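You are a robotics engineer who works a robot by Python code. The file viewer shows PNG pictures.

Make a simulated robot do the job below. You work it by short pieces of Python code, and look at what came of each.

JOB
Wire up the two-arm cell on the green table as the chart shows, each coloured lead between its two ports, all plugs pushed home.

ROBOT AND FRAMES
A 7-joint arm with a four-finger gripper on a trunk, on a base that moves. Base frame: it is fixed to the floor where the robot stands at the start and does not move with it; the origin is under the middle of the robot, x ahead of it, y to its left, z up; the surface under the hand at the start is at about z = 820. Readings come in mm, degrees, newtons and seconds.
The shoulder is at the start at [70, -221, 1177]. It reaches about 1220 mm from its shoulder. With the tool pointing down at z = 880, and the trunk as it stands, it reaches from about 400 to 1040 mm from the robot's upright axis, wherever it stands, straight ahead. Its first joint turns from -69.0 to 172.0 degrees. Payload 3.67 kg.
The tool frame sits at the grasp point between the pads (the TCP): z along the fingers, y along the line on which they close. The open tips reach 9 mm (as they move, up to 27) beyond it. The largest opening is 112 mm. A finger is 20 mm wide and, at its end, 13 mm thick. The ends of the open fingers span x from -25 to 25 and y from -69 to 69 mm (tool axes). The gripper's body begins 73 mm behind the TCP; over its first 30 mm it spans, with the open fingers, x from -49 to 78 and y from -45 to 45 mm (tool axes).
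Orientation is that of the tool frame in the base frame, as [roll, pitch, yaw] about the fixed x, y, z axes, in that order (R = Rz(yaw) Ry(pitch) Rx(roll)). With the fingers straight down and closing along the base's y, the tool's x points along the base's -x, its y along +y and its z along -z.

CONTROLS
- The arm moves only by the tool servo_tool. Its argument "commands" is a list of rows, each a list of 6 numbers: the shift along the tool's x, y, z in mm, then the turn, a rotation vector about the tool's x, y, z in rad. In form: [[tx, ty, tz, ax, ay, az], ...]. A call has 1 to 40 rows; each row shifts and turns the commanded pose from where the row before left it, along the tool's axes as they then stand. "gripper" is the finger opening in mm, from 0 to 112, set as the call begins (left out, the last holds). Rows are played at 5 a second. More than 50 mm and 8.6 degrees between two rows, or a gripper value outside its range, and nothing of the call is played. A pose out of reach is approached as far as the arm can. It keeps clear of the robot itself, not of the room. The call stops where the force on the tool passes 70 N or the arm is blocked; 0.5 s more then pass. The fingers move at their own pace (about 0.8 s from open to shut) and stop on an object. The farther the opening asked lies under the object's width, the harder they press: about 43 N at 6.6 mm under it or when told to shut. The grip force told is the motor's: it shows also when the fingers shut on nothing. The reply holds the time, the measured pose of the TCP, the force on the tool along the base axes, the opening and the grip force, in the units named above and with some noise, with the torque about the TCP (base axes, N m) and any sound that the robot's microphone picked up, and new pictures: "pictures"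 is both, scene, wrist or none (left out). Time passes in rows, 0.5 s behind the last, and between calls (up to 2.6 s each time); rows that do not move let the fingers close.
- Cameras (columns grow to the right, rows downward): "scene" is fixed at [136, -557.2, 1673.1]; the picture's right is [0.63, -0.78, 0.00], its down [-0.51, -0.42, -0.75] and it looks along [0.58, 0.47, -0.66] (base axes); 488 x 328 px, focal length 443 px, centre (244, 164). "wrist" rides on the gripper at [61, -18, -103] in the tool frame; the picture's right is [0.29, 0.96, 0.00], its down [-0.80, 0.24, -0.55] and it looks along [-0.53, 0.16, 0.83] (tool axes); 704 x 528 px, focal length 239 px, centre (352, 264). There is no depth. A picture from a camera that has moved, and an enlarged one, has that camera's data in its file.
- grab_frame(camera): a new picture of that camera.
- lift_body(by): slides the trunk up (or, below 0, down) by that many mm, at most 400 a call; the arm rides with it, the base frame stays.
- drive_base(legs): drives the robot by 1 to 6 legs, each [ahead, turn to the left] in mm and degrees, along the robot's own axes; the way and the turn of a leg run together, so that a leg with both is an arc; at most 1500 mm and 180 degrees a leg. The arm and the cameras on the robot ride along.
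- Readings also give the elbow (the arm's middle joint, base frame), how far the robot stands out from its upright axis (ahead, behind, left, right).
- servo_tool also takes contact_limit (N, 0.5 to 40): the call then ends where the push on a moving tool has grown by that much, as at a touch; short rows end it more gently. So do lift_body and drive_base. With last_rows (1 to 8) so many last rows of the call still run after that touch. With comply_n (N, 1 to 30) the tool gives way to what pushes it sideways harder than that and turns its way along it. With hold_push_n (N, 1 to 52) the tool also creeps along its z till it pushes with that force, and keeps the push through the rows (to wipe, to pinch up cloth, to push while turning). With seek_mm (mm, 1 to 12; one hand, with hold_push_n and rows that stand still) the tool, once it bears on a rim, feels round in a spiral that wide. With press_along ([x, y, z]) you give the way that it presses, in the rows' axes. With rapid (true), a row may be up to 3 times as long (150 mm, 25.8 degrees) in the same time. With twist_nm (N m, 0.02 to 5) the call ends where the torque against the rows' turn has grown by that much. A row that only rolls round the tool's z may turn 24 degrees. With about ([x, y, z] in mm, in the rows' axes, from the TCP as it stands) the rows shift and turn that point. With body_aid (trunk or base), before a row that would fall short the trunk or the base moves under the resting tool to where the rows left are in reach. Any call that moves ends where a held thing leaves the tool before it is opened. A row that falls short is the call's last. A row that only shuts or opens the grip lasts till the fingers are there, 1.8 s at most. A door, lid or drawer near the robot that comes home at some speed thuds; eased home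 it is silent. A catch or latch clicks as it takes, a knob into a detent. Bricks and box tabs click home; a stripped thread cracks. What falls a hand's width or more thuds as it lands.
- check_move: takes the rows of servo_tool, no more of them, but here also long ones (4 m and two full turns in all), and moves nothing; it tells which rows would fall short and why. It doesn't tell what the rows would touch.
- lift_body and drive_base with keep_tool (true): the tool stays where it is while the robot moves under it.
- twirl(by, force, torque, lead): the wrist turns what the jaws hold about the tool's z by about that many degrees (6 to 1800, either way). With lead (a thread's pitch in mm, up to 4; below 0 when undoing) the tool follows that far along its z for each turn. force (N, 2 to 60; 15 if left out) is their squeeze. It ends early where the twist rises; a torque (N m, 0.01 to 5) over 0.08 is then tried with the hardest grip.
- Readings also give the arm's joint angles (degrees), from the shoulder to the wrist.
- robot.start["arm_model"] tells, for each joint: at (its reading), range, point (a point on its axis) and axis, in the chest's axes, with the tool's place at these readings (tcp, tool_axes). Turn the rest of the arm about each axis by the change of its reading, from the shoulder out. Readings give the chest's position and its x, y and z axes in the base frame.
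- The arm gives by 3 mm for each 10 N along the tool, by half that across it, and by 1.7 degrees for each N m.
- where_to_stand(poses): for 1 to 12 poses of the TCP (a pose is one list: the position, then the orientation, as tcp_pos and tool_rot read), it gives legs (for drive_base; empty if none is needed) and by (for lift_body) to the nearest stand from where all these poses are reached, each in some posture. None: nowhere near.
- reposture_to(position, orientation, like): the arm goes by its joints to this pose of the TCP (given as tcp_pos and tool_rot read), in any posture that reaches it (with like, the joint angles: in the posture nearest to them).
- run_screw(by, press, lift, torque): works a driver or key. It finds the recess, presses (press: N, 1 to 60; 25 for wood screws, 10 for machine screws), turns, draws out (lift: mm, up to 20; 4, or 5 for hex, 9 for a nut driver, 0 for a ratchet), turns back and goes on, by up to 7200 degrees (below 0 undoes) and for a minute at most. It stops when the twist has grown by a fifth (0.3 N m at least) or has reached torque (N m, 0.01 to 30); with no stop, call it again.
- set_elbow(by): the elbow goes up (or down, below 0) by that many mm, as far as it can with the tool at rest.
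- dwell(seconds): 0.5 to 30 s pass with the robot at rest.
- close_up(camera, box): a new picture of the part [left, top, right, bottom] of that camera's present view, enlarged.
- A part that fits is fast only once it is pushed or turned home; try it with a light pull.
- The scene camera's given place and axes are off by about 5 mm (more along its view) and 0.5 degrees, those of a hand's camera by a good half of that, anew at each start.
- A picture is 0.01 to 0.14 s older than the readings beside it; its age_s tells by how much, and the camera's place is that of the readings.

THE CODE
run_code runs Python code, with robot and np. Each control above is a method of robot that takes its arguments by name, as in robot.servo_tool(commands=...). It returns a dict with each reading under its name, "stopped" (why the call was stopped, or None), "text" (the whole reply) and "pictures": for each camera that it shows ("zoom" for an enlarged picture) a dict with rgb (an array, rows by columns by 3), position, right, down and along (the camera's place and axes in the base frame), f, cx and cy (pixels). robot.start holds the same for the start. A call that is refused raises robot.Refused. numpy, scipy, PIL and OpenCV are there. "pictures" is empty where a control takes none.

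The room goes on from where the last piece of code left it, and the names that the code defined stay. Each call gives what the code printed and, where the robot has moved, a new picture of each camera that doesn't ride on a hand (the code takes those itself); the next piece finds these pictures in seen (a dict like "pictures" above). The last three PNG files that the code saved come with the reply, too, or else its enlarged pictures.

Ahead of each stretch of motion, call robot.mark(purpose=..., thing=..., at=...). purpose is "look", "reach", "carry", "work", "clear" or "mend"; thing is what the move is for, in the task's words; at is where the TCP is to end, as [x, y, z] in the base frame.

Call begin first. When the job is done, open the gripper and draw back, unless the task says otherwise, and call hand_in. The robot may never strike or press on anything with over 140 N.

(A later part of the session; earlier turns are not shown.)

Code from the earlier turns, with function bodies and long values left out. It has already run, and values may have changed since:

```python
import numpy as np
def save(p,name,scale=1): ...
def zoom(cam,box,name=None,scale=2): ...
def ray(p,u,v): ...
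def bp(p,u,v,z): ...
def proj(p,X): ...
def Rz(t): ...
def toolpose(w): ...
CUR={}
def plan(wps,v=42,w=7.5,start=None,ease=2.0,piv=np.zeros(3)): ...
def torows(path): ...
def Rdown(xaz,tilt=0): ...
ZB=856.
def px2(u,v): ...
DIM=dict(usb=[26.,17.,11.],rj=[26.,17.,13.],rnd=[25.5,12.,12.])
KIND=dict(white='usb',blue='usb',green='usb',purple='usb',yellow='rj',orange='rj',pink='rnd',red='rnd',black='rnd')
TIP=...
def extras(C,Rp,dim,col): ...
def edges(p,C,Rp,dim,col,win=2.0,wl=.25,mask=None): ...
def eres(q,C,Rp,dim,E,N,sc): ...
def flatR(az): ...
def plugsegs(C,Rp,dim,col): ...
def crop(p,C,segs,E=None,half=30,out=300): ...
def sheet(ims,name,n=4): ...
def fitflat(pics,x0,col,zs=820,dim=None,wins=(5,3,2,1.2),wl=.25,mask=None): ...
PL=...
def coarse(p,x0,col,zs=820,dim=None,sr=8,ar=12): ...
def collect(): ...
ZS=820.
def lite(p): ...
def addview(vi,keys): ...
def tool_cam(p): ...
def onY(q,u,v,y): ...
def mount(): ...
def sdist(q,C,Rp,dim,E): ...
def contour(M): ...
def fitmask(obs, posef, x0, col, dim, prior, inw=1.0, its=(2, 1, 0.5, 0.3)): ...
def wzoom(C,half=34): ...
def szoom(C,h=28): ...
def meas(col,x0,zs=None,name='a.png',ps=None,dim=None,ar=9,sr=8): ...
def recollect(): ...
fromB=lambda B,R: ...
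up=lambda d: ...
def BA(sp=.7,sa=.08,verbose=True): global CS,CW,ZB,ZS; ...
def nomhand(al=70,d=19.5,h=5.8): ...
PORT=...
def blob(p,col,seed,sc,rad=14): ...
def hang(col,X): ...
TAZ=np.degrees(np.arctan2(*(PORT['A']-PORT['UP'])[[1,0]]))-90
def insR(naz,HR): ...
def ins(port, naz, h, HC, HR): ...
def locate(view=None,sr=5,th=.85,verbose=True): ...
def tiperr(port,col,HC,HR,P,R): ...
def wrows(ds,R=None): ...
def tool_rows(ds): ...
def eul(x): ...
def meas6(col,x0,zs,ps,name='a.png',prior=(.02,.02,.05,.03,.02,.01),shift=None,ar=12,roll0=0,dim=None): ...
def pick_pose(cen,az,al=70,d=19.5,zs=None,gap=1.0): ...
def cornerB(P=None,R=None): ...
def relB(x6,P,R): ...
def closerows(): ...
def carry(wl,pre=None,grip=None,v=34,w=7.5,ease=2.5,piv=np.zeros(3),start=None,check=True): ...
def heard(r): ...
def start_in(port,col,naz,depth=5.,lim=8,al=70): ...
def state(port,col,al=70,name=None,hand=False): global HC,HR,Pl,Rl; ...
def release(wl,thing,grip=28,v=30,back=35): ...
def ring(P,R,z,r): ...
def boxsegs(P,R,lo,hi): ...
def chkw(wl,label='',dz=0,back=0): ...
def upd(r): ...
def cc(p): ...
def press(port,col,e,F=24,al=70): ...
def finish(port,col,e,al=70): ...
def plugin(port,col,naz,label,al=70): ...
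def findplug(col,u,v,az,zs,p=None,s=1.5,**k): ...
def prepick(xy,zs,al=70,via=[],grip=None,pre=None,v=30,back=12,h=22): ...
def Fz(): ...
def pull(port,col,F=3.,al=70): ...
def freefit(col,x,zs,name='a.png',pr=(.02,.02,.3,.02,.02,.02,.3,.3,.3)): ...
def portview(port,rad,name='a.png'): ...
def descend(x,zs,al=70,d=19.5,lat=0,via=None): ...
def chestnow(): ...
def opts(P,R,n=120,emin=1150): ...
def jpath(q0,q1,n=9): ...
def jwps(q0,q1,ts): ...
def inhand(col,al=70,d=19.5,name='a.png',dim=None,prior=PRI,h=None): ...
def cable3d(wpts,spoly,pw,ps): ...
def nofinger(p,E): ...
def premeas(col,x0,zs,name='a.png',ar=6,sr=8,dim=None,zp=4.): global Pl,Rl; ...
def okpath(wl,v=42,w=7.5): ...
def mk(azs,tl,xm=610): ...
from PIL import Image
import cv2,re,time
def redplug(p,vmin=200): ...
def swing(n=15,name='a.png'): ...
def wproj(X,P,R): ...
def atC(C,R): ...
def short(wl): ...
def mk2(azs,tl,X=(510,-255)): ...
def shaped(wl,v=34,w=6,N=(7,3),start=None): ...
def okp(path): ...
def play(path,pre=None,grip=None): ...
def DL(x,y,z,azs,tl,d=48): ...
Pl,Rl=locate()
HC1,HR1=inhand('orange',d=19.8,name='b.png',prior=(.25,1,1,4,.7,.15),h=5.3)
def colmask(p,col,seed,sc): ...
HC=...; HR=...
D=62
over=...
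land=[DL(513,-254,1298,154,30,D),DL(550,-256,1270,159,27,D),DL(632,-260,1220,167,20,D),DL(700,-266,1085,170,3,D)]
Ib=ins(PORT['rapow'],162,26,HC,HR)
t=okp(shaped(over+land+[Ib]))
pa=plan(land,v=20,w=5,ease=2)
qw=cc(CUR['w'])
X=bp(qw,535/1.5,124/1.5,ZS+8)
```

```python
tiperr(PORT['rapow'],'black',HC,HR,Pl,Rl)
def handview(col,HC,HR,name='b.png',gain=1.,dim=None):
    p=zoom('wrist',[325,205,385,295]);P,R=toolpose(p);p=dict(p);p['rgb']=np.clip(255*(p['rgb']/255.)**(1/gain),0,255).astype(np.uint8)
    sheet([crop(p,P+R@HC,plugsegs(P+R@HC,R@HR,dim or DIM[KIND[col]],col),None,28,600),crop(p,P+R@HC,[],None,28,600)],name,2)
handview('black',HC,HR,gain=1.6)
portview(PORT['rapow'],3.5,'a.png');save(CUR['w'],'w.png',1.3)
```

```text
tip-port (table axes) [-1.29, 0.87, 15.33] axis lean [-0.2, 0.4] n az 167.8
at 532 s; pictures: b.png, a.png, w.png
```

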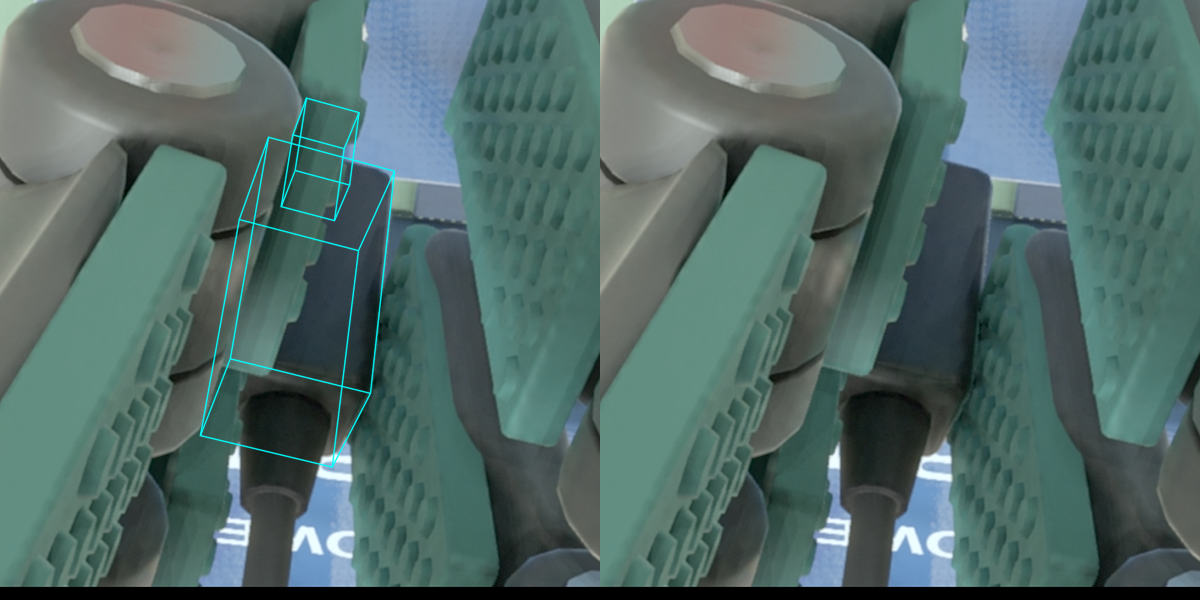

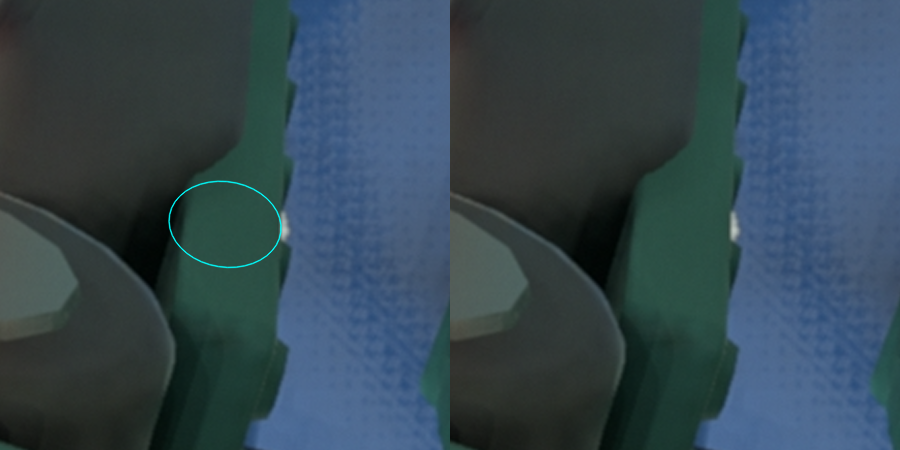

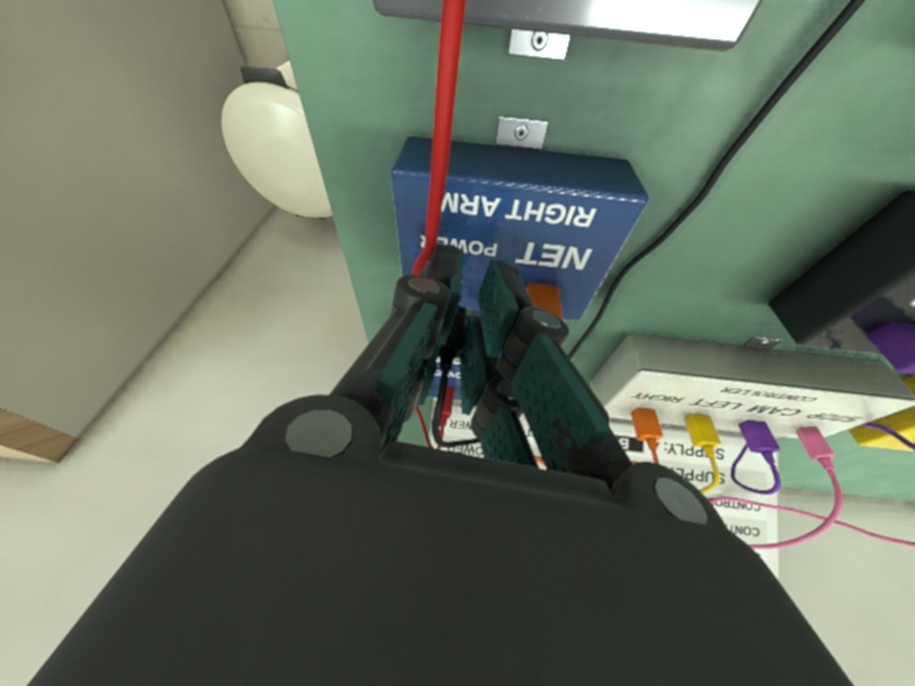

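```python
A=np.array([(312,127),(303,140),(301,180),(310,240),(312,290),(322,325),(327,350),(327,420)])/1.5
tt=np.linspace(0,len(A)-1,300);A=np.c_[np.interp(tt,range(len(A)),A[:,0]),np.interp(tt,range(len(A)),A[:,1])]
q2=cc(CUR['w'])
for u,v in[(454,5),(446,90),(437,180),(430,245),(417,272)]:
    o,d=ray(q2,u/1.3,v/1.3);d=d/np.linalg.norm(d);S=np.arange(30,260,.5);Xs=o+S[:,None]*d
    e=[np.linalg.norm(A-proj(qw,X),axis=1).min() for X in Xs];i=int(np.argmin(e));print((u,v),Xs[i].round(1),round(e[i],2))
for naz in(162,150,140):
    P1,R1=ins(PORT['rapow'],naz,0,HC,HR)
    print(naz,[(P1+R1@np.array(v)).round().tolist() for v in[(25,-19,26.8),(25,19,26.8),(5,-19,26.8),(25,-26,-15),(25,26,-15),(-25,26,-15),(-25,19,26.8)]])
```

```text
(454, 5) [ 570.5 -402.5  919.9] 0.17
(446, 90) [ 581.5 -404.4  921.9] 0.06
(437, 180) [ 599.1 -407.9  921.1] 0.02
(430, 245) [ 624.6 -413.9  911.2] 0.1
(417, 272) [ 648.5 -424.3  896.3] 0.15
162 [[641.0, -419.0, 861.0], [653.0, -383.0, 861.0], [659.0, -425.0, 868.0], [625.0, -421.0, 901.0], [641.0, -372.0, 901.0], [686.0, -386.0, 918.0], [697.0, -397.0, 878.0]]
150 [[641.0, -409.0, 861.0], [660.0, -376.0, 861.0], [657.0, -419.0, 868.0], [625.0, -408.0, 901.0], [651.0, -363.0, 901.0], [691.0, -387.0, 918.0], [700.0, -400.0, 878.0]]
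140 [[642.0, -401.0, 861.0], [666.0, -372.0, 861.0], [656.0, -413.0, 868.0], [626.0, -398.0, 901.0], [660.0, -358.0, 901.0], [696.0, -388.0, 918.0], [702.0, -403.0, 878.0]]
at 532 s; pictures: none, as the robot has not moved
```

```python
def start_in(port,col,naz,depth=5.,lim=8,al=70):
    tl=TIP[col][0];A=ins(port,naz,tl+3.5,HC,HR);B=ins(port,naz,tl-depth,HC,HR)
    path=plan([A],v=3.5,w=2.,ease=.5,start=(Pl,Rl),piv=HC)+plan([B],v=1.5,start=A,ease=0)[1:]
    r=robot.servo_tool(commands=torows(path),contact_limit=lim);upd(r);print('start F',r['force'],r['stopped'],heard(r))
    return state(port,col,al),r
ok=plugin(PORT['rapow'],'black',153,'black plug into RIGHT ARM POWER');print(ok)
save(CUR['w'],'w.png',1.2)
```

```text
start F [1.1, -1.0, 5.7] None []
tip-port (table axes) [-0.05, -0.18, -4.07] axis lean [0.3, -0.5] n az 158.7
press F [-0.5, -5.0, 24.8] M [-0.37, -0.49, -0.11] None ['heard: snap']
tip-port (table axes) [0.39, -0.24, -10.01] axis lean [1.2, -1.0] n az 158.6
pull F [1.33, -1.32, 1.75] []
pull F [1.22, -0.52, -2.61] []
tip-port (table axes) [0.22, -0.19, -10.0] axis lean [-0.2, -0.2] n az 158.8
home
True
at 539 s; pictures: scene, w.png
```

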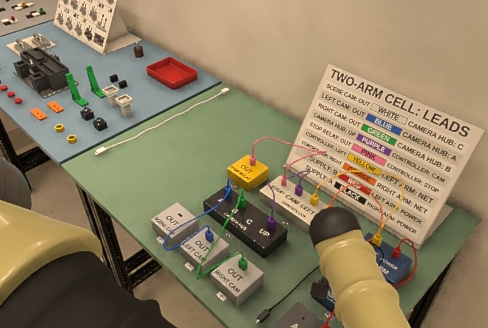

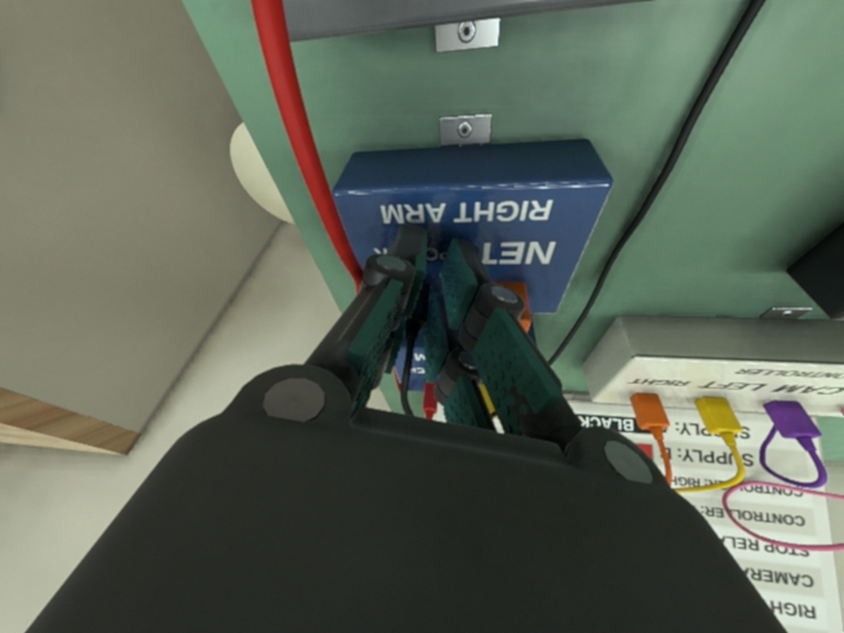

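```python
p=zoom('scene',[233,288,293,328],'b.png');q=cc(p);im=p['rgb'].astype(float)
m=cv2.morphologyEx((im.sum(2)<130).astype(np.uint8),cv2.MORPH_OPEN,np.ones((21,21),np.uint8));m[:, 420:]=0;m[:60]=0;ys,xs=np.nonzero(m);X=bp(q,xs.mean(),ys.mean(),ZS+6);print(X)
xb2=meas('black',(X[0],X[1],172),zs=ZS,ps=[p],ar=15)
```

```text
[ 528.3 -281.1  825.2]
black [ 534.  -273.1  224.1] res 0.47 cornerB rel: d 26.2 lat 212.7 h 59.0
at 539 s; pictures: b.png, a.png
```

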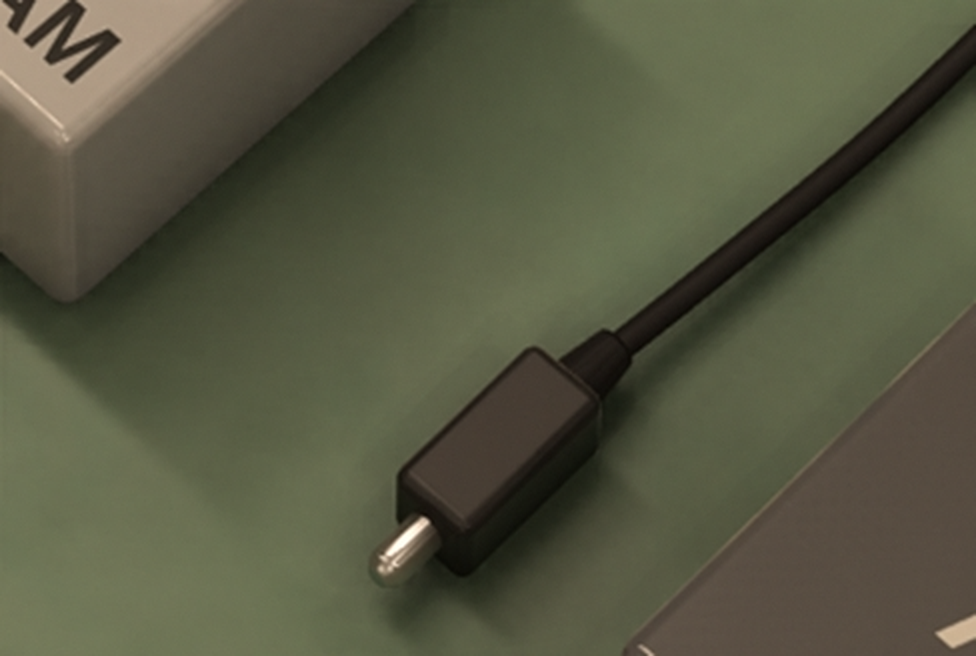

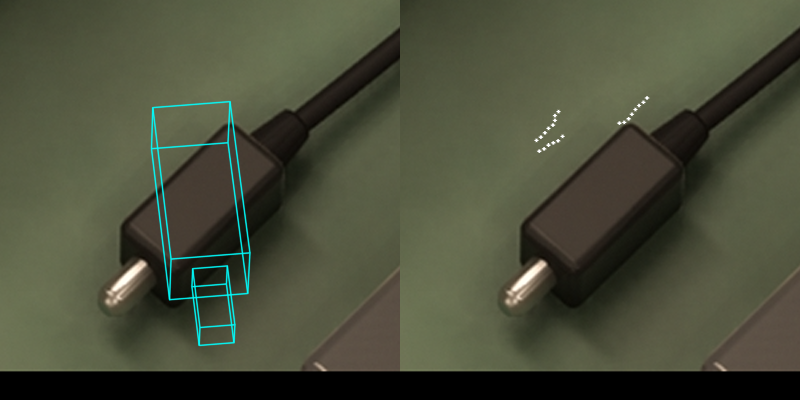

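```python
Xs=np.array([bp(q,u/2,v/2,ZS+12.2) for u,v in[(532,348),(601,400),(466,530),(400,476)]]);print(Xs.round(1))
c=Xs.mean(0);a=Xs[2:].mean(0)-Xs[:2].mean(0);az=np.degrees(np.arctan2(a[1],a[0]))%360;print(c,az,np.linalg.norm(a))
print(bp(q,632/2,648/2,ZB),bp(q,970/2,312/2,ZB))
xb2=np.array([c[0],c[1],az])
P,R=CUR['P'],CUR['R']
for azp in(178,180,182):
    Pp,Rp=pick_pose(xb2,azp,70,19.8)
    via=[(P-50*R[:,2],R),(np.array([615,-335,1000.]),Rdown(166,8)),(np.array([590,-274,955.]),Rdown(azp,48))]
    I=ins(PORT['supA'],175,26,HC,HR)
    print(azp,Pp.round(),okpath(via+[(Pp+[12,0,26],Rp),(Pp,Rp),(Pp+[3,0,60],Rdown(178,58)),I,ins(PORT['supA'],175,-4,HC,HR)]))
```

```text
[[ 544.6 -270.6  831.4]
 [ 544.4 -281.9  831.4]
 [ 519.2 -279.5  831.4]
 [ 519.8 -268.5  831.4]]
[ 532.  -275.1  831.4] 174.8530451958028 25.093514891067823
[ 507.1 -313.3  858.8] [ 569.8 -319.3  858.8]
178 [ 555. -277.  853.] ok
180 [ 555. -276.  853.] ok
182 [ 555. -275.  853.] ok
at 539 s; pictures: scene
```

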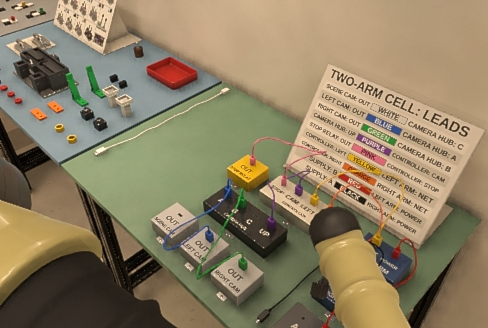

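```python
xy=(532,-275.5,180)
Pp,Rp=pick_pose(xy,180,70,19.8)
robot.mark(purpose='reach',thing='second black plug',at=Pp.round().tolist())
via=[(P-55*R[:,2],R),(np.array([612,-335,1000.]),Rdown(166,8)),(np.array([588,-274,955.]),Rdown(180,48))]
r=prepick(xy,ZS,via=via,grip=24,pre=wrows([[0,0,-.8],[0,0,0]]),v=26,h=26)
save(CUR['w'],'w.png',1.5);x=premeas('black',xb2,ZS,ar=6,sr=6)
```

```text
t 543.7 P [567.5, -276.8, 878.5] rot [-179.9, -69.9, 179.7] F [0.0, 0.1, -0.5] M [0.01, 0.02, -0.01] open 24.3 0.1 q [91.9, 69.1, 32.4, 92.2, 137.1, 91.5, -153.0] stop None
  rows 21 err [0.3 0.8 0.3] []
locate ['supA', 't18', 't19'] shift [1.36, 0.96, -1.22] rot [-0.04, 0.05, -0.07] med 0.02
black [ 532.6 -274.7  174.4   -0. ] res 0.13 corner B: d 33.0 lat -2.5 h 26.5
at 544 s; pictures: scene, w.png, a.png
```

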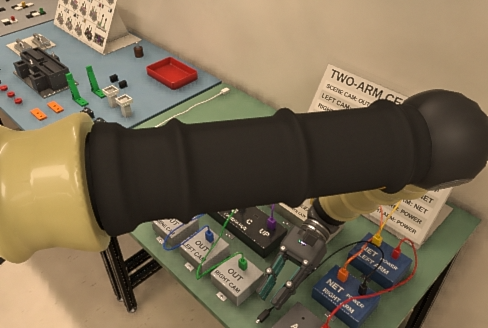

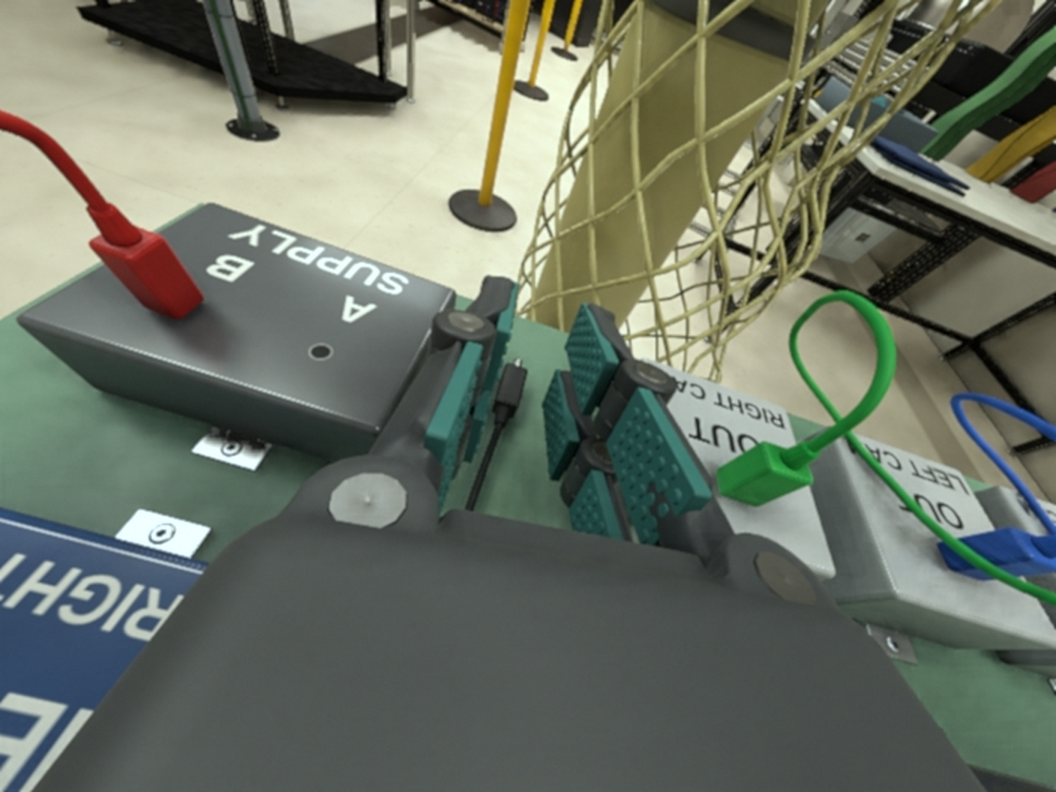

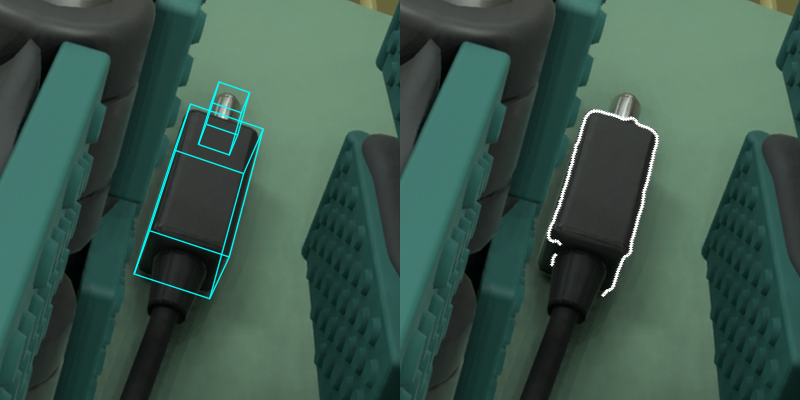

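```python
x1=np.array([x[0],x[1]-.5,179,x[3]])
r=descend(x1,ZS,d=19.8)
x=premeas('black',x[:3],ZS,sr=3,ar=3)
zoom('scene',[250,215,440,328],'b.png')
```

```text
t 546.5 P [555.4, -279.5, 852.5] rot [-179.9, -70.0, 178.8] F [0.2, -1.5, 2.7] M [-0.03, 0.02, -0.02] open 24.3 0.1 q [88.3, 67.8, 32.6, 91.0, 138.3, 88.8, -154.6] stop stopped in row 12: the force on the tool changed by as much as was asked; the commanded pose now lies on the row's line, as far along as the tool got
locate ['supA', 't16', 't19'] shift [1.51, 0.96, -0.37] rot [-0.01, 0.04, -0.1] med 0.01
black [ 532.7 -274.8  172.    -0. ] res 0.21 corner B: d 20.0 lat -0.3 h 0.4
at 546 s; pictures: scene, a.png, b.png
```

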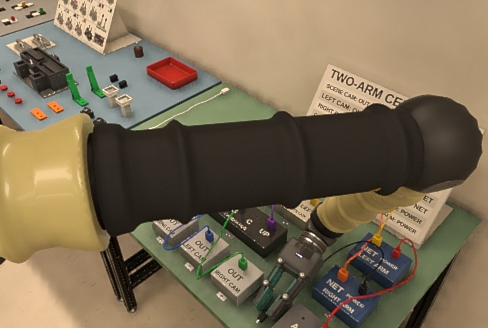

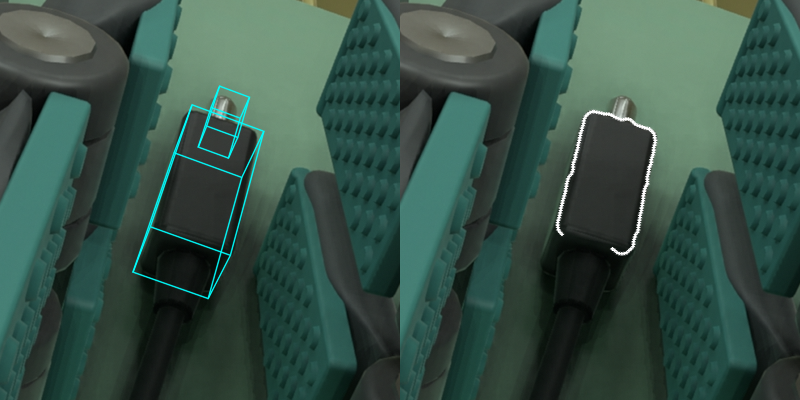

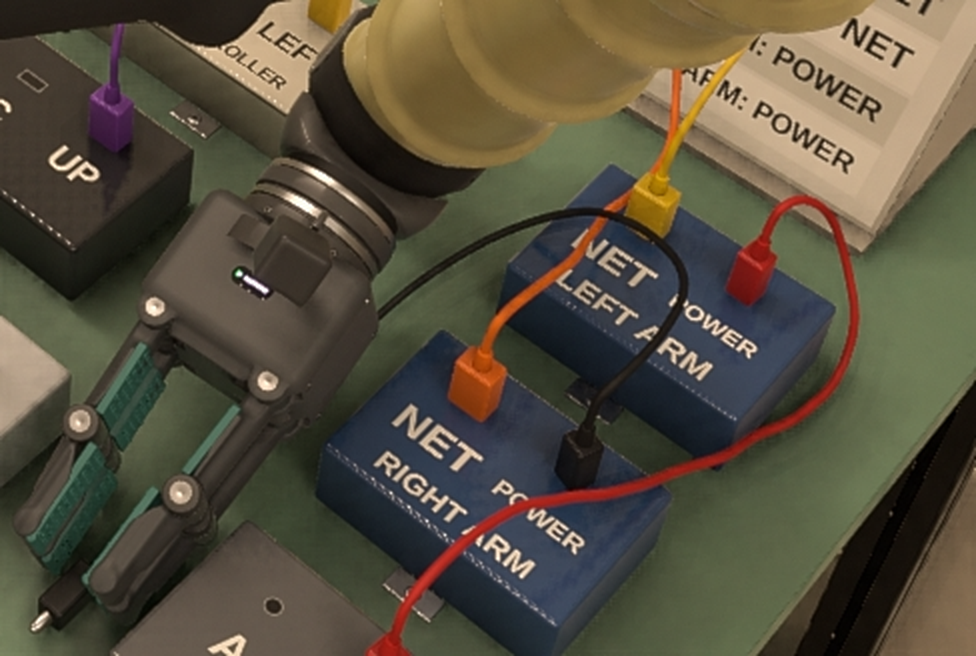

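```python
P,R=CUR['P'],CUR['R']
HC,HR=nomhand(70,20,5.5);HC=HC+[0,1.,0]
I=ins(PORT['supA'],175,26,HC,HR)
robot.mark(purpose='carry',thing='black plug to SUPPLY A',at=I[0].round().tolist())
r=carry([(P+[0,2,30],Rdown(179,66)),(np.array([548,-282,925.]),Rdown(178,40))],pre=wrows([[0,0,.7],[0,0,0],[0,0,0]]),grip=2,v=20,ease=1.5)
HC,HR=inhand('black',d=20,name='a.png',prior=(.25,2,2,4,2,.5),h=5.5)
handview('black',HC,HR,gain=1.6)
```

```text
t 549.2 P [548.0, -282.0, 927.1] rot [179.9, -40.2, 178.1] F [-0.5, -0.8, -0.1] M [0.0, -0.04, 0.02] open 13.2 42.6 q [110.7, 93.1, 35.1, 114.2, 106.7, 84.7, -132.7] stop None
  rows 10 err [-0.8  0.9  1.4] []
in hand: along,lat,up,roll,pitch,yaw [0.08, 0.22, -0.11, 0.01, 0.05, -1.87] res 0.1
at 549 s; pictures: scene, a.png, b.png
```

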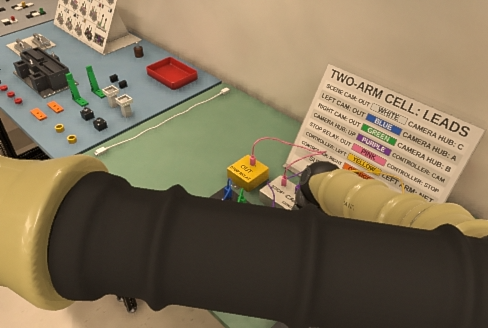

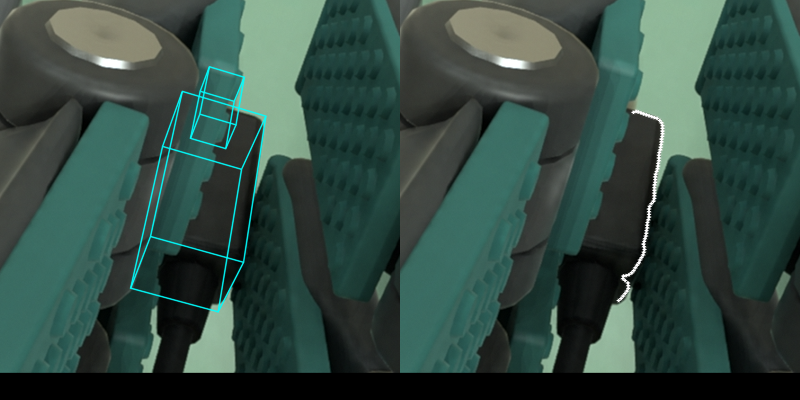

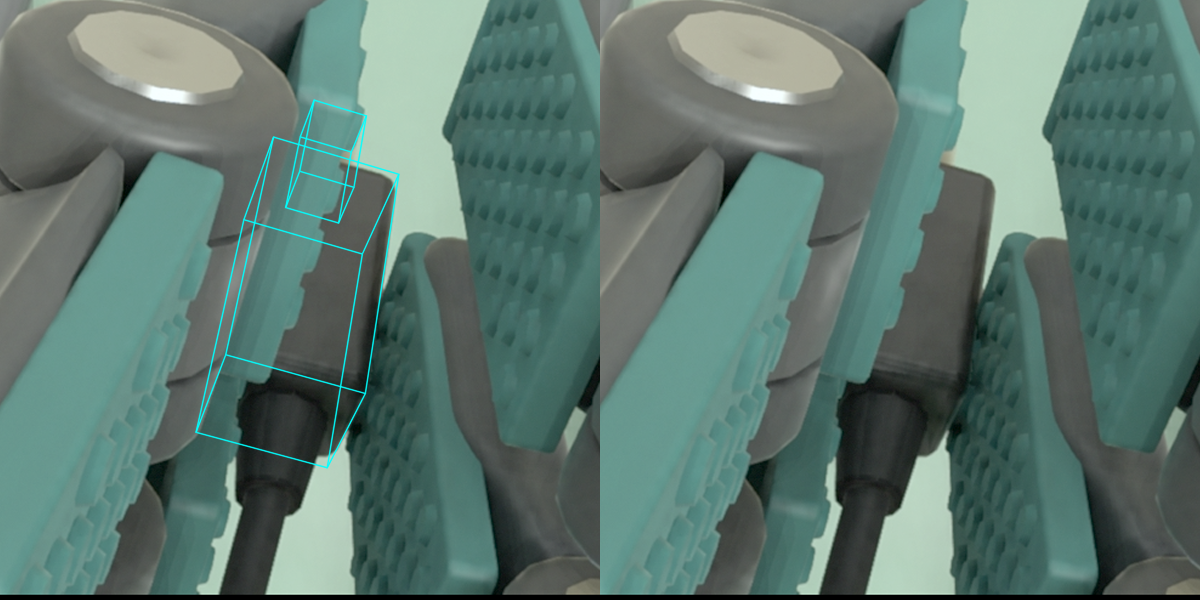

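```python
I=ins(PORT['supA'],172,26,HC,HR)
r=carry([(np.array([542,-320,940.]),Rdown(175,6)),I],v=20,ease=1.5)
Pl,Rl=locate();tiperr(PORT['supA'],'black',HC,HR,Pl,Rl)
handview('black',HC,HR,gain=1.6);portview(PORT['supA'],3.5,'a.png');save(CUR['w'],'w.png',1.3)
```

```text
t 551.6 P [535.8, -347.1, 921.8] rot [-178.2, 20.2, 172.6] F [0.2, -0.7, -0.6] M [-0.02, 0.02, -0.03] open 13.2 42.6 q [108.1, 128.4, 40.3, 139.0, 35.9, 68.3, -117.0] stop None
  rows 10 err [-1.   0.1 -0.7] []
locate ['t16', 't19'] shift [0.52, 0.28, 0.43] rot [-0.02, 0.0, 0.02] med 0.02
tip-port (table axes) [-0.53, 0.2, 15.63] axis lean [0.4, 0.1] n az 177.8
at 552 s; pictures: scene, b.png, a.png, w.png
```

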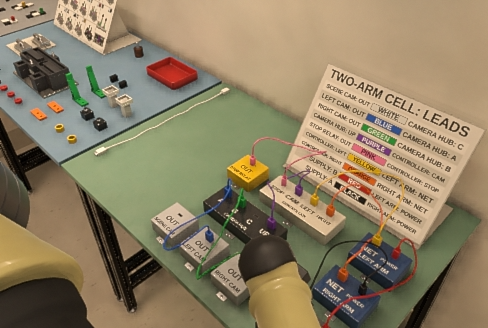

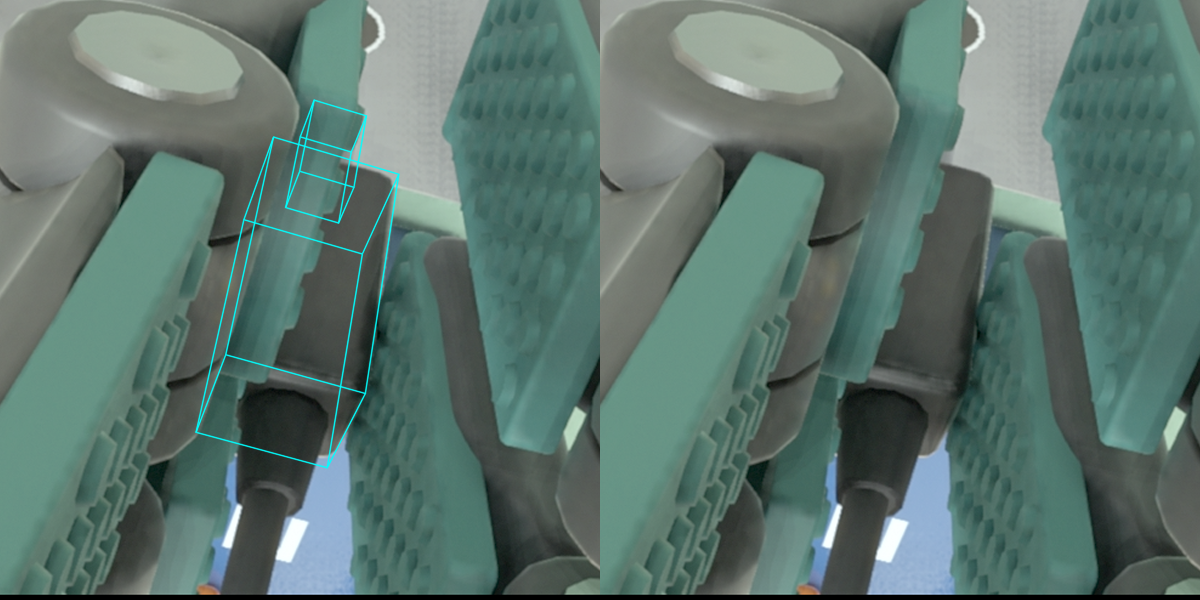

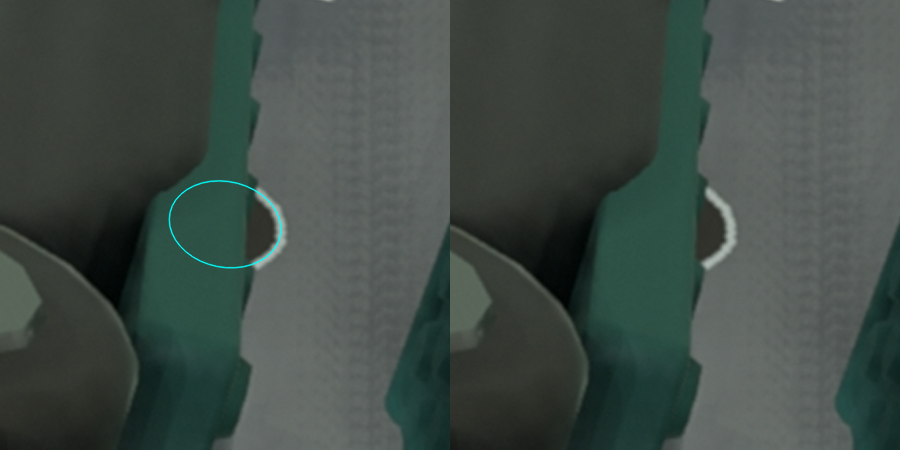

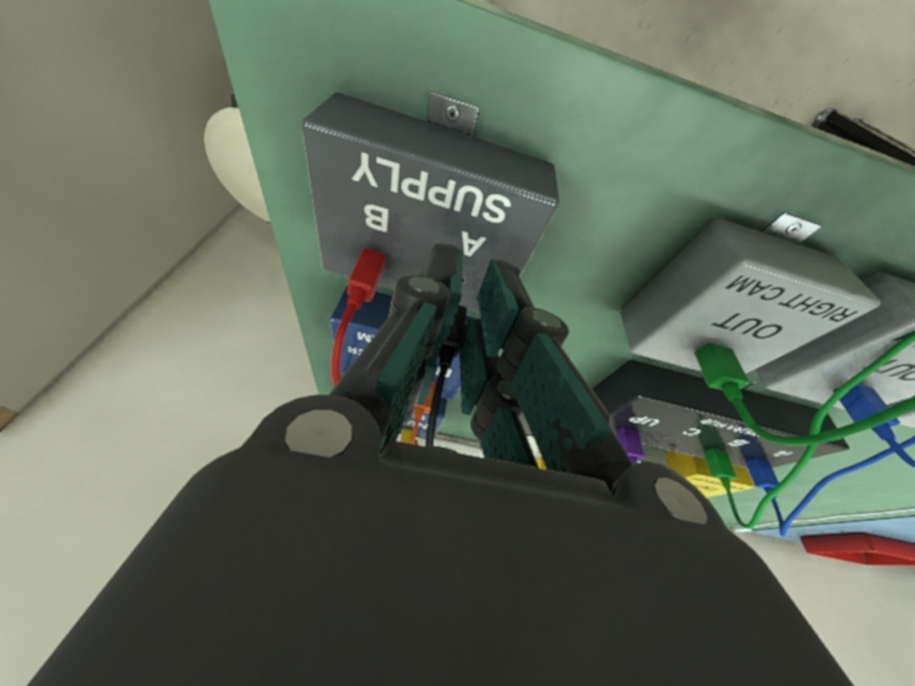

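```python
ok=plugin(PORT['supA'],'black',172,'black plug into SUPPLY A');print(ok)
C=np.r_[PL['whiteN'][:2],ZS+6];pN=szoom(C,18);C=np.r_[PL['whiteF'][:2],ZS+6];pF=szoom(C,18)
sheet([np.array(Image.fromarray(p['rgb']).resize((610,410))) for p in(pN,pF)],'a.png',2)
print(PL['whiteN'],PL['whiteF'],DIM[KIND['white']],TIP['white'])
```

```text
start F [-0.8, 0.1, 5.3] None []
tip-port (table axes) [0.0, -0.28, -3.58] axis lean [0.1, 0.1] n az 178.0
press F [-1.5, -3.8, 28.0] M [-0.14, -0.54, -0.1] None ['heard: snap']
tip-port (table axes) [0.07, 0.29, -9.57] axis lean [1.1, -0.0] n az 177.7
pull F [-2.45, -0.2, 1.58] []
pull F [-1.62, 1.58, -2.5] []
tip-port (table axes) [-0.21, -0.41, -8.88] axis lean [-0.5, 0.2] n az 177.9
home
True
(np.float64(651.4902979416378), np.float64(432.59335961756875), np.float64(170.99241485553023)) (np.float64(1141.9885052316306), np.float64(364.6515657140607), np.float64(-9.104003888497548)) [np.float64(26.467155308059255), np.float64(16.994702424365492), np.float64(12.20978720317652)] (10, 12, 4.5)
at 558 s; pictures: scene, a.png
```

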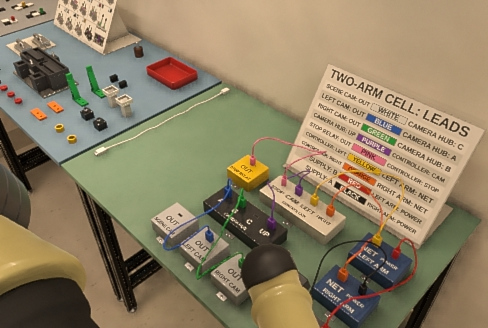

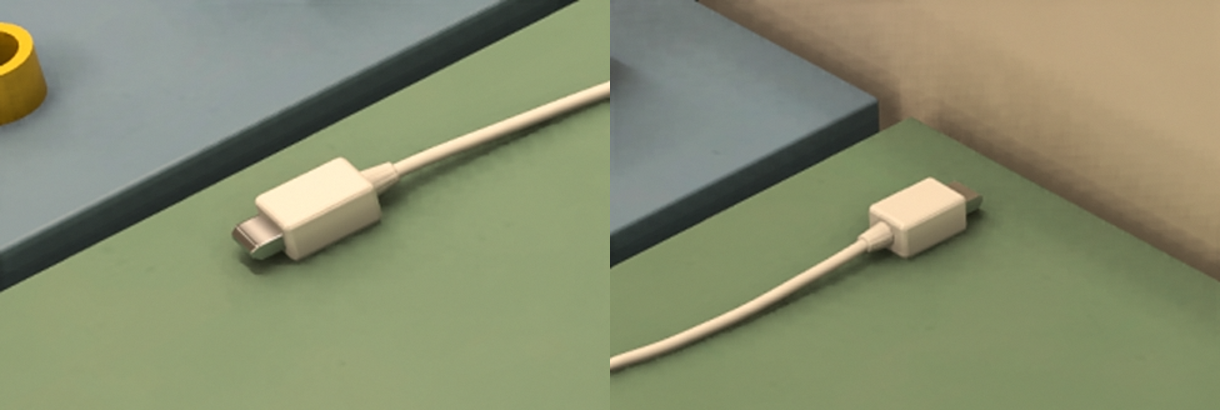

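```python
for i in range(3):
    CUR['w']=robot.grab_frame(camera='wrist')['pictures']['wrist'];Pl,Rl=locate();tiperr(PORT['supA'],'black',HC,HR,Pl,Rl)
handview('black',HC,HR,gain=1.6)
```

```text
locate ['t16', 't19'] shift [0.65, 0.74, 0.84] rot [-0.04, 0.02, 0.03] med 0.03
tip-port (table axes) [-0.21, -0.41, -8.88] axis lean [-0.5, 0.2] n az 177.9
locate ['t16', 't19'] shift [0.65, 0.74, 0.85] rot [-0.04, 0.02, 0.03] med 0.03
tip-port (table axes) [-0.21, -0.41, -8.88] axis lean [-0.5, 0.2] n az 177.9
locate ['t16', 't19'] shift [0.65, 0.74, 0.84] rot [-0.04, 0.02, 0.03] med 0.03
tip-port (table axes) [-0.21, -0.41, -8.89] axis lean [-0.5, 0.2] n az 177.9
at 558 s; pictures: b.png
```

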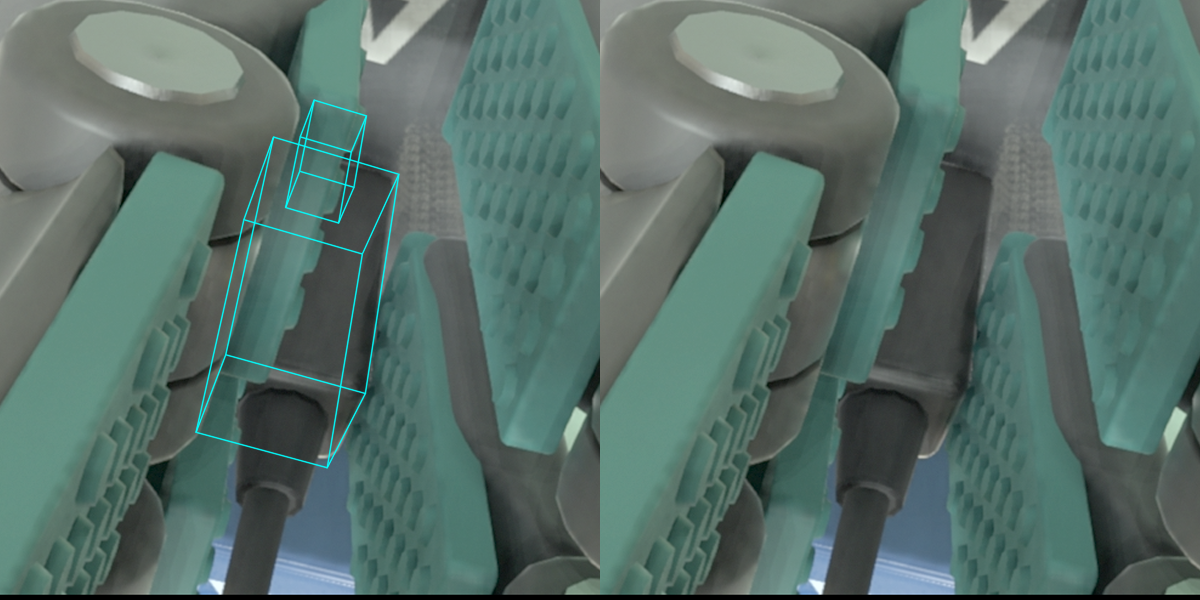

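```python
robot.mark(purpose='work',thing='black plug into SUPPLY A',at=ins(PORT['supA'],172,0,HC,HR)[0].round().tolist())
e=np.array([0,0,-8.9])
e,r=press(PORT['supA'],'black',e,F=24)
f0=Fz();tot=(f0+1.0)*.36
r=robot.servo_tool(commands=wrows([[0,0,tot*.45],[0,0,tot*.35],[0,0,tot*.2],[0,0,0],[0,0,0]]));upd(r);print(r['mean force'],heard(r))
e=state(PORT['supA'],'black');handview('black',HC,HR,gain=1.6)
```

```text
press F [-1.7, -3.6, 24.8] M [-0.15, -0.53, -0.1] None []
tip-port (table axes) [-0.29, -0.59, -9.03] axis lean [0.9, -0.1] n az 177.7
[-0.86, -2.48, 1.5] []
tip-port (table axes) [-0.46, -0.44, -8.96] axis lean [-0.2, -0.1] n az 177.7
at 560 s; pictures: scene, b.png
```

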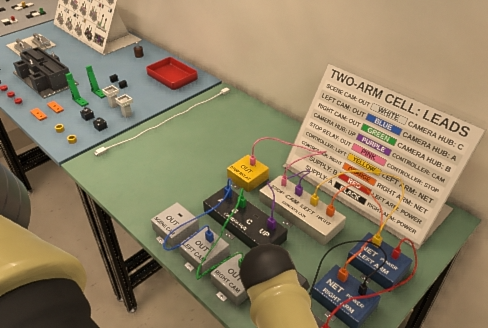

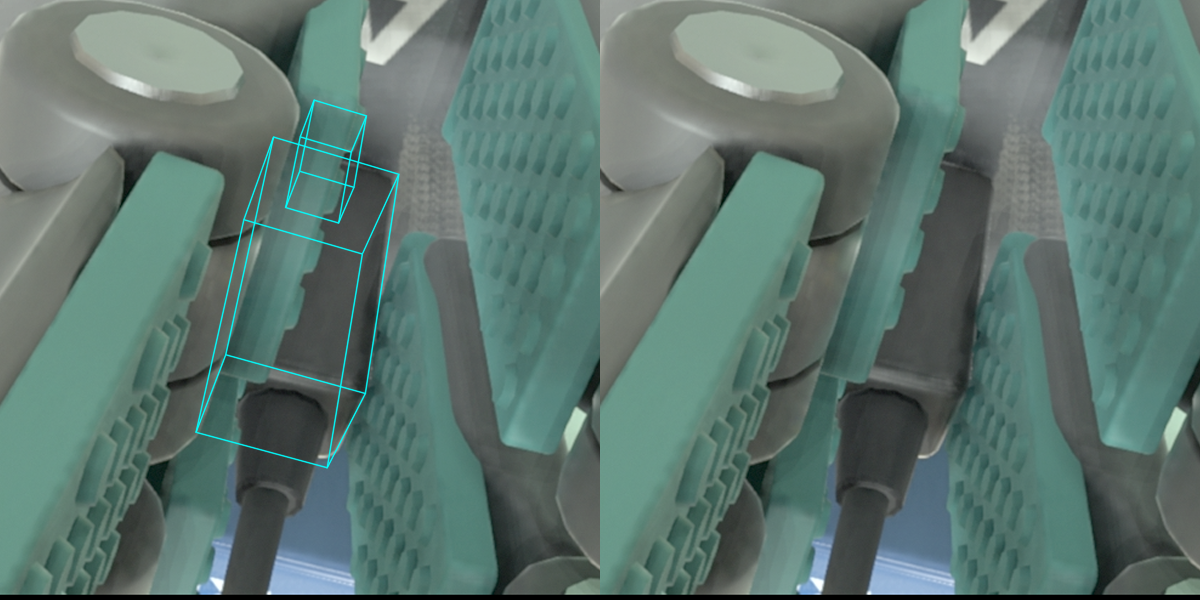

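```python
pN=zoom('scene',[55,110,165,184],'a.png');pF=zoom('scene',[190,70,250,110],'b.png');pM=zoom('scene',[100,70,230,160],'c.png')
```

```text
at 560 s; pictures: a.png, b.png, c.png
```

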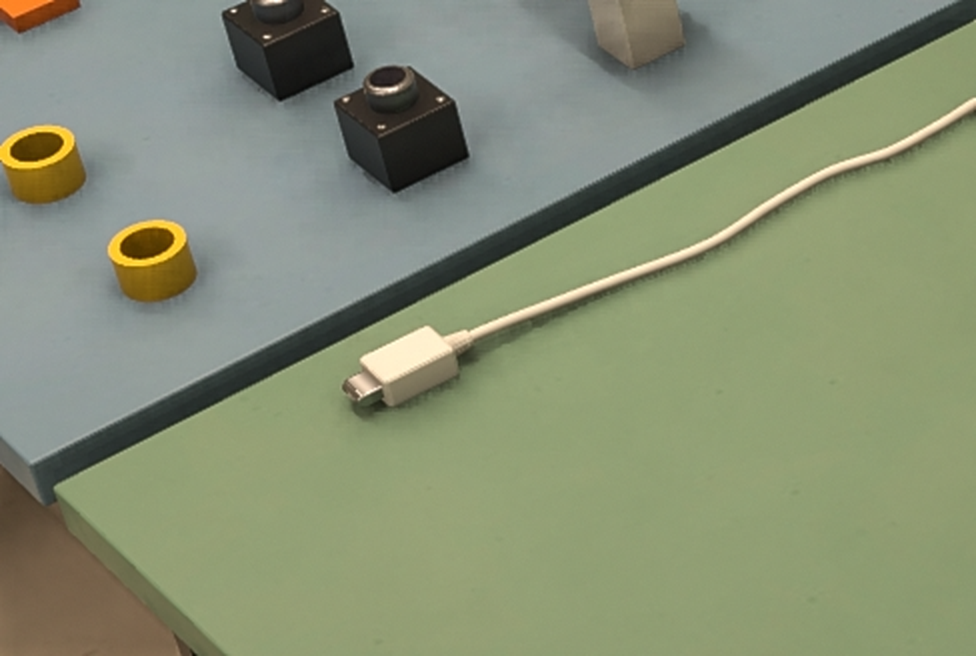

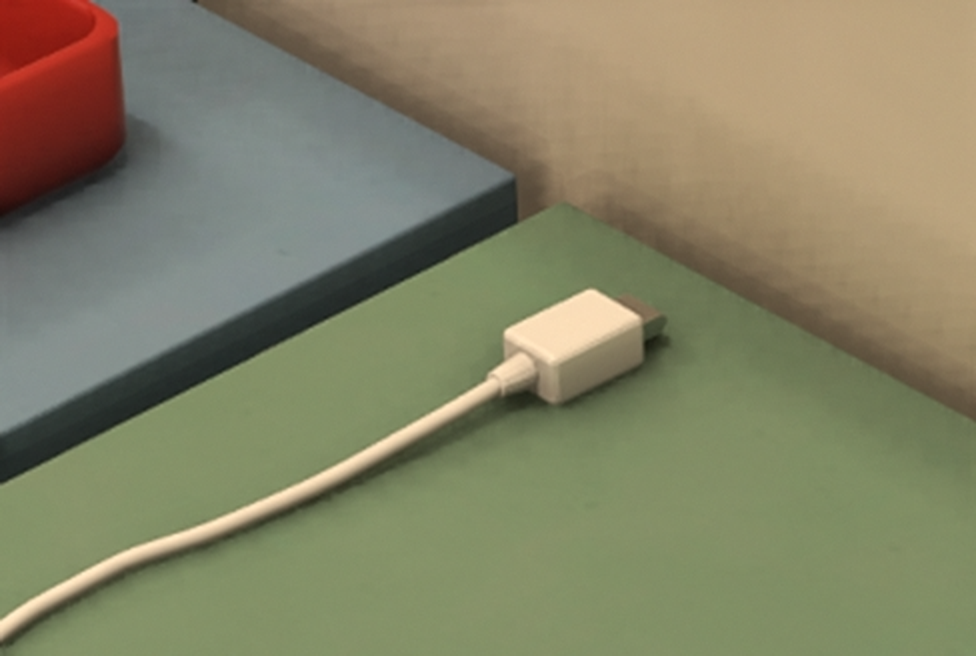

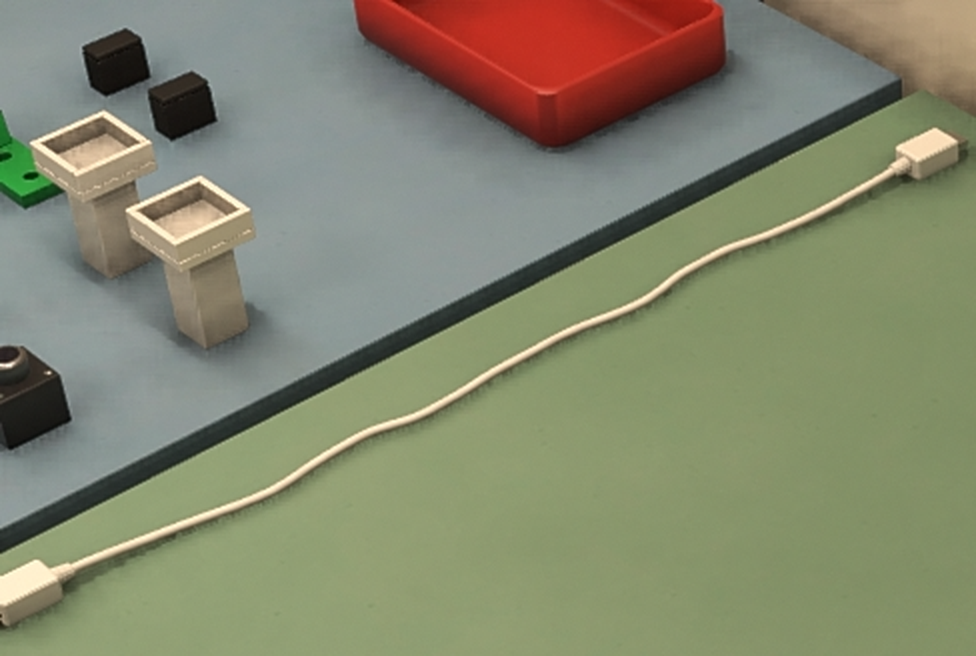

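```python
Tz=Rz(np.radians(TAZ)).T
qN,qF=cc(pN),cc(pF)
for nm,q,u,v in[('green near',qN,55,488),('blue near',qN,29,466),('green far',qF,562,202),('blue far',qF,516,177)]:
    print(nm,[(Tz@bp(q,u/2,v/2,z)).round(1).tolist() for z in(ZS,ZS+5,ZS+10)])
print('plug',Tz@np.r_[PL['whiteN'][:2],ZS])
for nm,u,v in[('cam base',395,192),('cam base r',469,157),('white stand',632,68),('stand r',683,45)]: print(nm,Tz@bp(qN,u/2,v/2,ZS))
```

```text
green near [[492.2, 530.6, 819.2], [490.4, 524.3, 824.2], [488.7, 518.0, 829.2]]
blue near [[491.5, 547.0, 819.2], [489.7, 540.6, 824.2], [487.9, 534.3, 829.2]]
green far [[1144.3, 530.8, 819.2], [1138.7, 524.6, 824.2], [1133.1, 518.3, 829.2]]
blue far [[1144.4, 546.4, 819.2], [1138.8, 540.0, 824.2], [1133.2, 533.7, 829.2]]
plug [604.6 496.1 819.2]
cam base [657.1 593.4 819.2]
cam base r [687.4 592.8 819.2]
white stand [760.8 598.  819.2]
stand r [782.8 597.  819.2]
at 560 s; pictures: none, as the robot has not moved
```

```python
P,R=CUR['P'],CUR['R']
xw=np.array(PL['whiteN'][:3],float)+[-1.2,-.7,0]
Pp,Rp=pick_pose(xw,xw[2],70,19.8)
via=[(P-50*R[:,2],R),(np.array([545,-280,1050.]),Rdown(172,-5)),(np.array([620,0,1075.]),Rdown(171,25)),(np.array([685,310,1010.]),Rdown(171,55))]
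HCw,HRw=nomhand(70,19.8,5.4);HCw=HCw+[0,1.,0];Iw=ins(PORT['scam'],180+TAZ,26,HCw,HRw)
t=okpath(via+[(Pp+[22,-3,47],Rp),(Pp,Rp),(Pp+[0,-10,50],Rdown(171,62)),(np.array([640,240,950.]),Rdown(172,25)),Iw]);print(t)
if t=='ok':
    robot.mark(purpose='reach',thing='white plug',at=Pp.round().tolist())
    r=prepick(xw,ZS,via=via,grip=27,pre=wrows([[0,0,-.3],[0,0,0]]),v=38)
    save(CUR['w'],'w.png',1.2);zoom('scene',[150,170,340,298],'b.png');x=premeas('white',xw,ZS)
```

```text
ok
t 568.1 P [686.8, 424.7, 875.8] rot [179.2, -70.0, 171.5] F [0.1, 0.0, 0.0] M [0.01, -0.01, -0.01] open 26.7 0.1 q [65.7, 1.1, 81.8, 16.4, 146.3, 108.9, -128.1] stop None
  rows 32 err [0.8 0.3 0.2] []
locate [] shift [0.0, 0.0, 0.0] rot [0.0, 0.0, 0.0] med None
white [645.7 433.1 173.2   0. ] res 0.08 corner B: d 37.0 lat 0.8 h 23.1
at 568 s; pictures: scene, w.png, b.png, a.png
```

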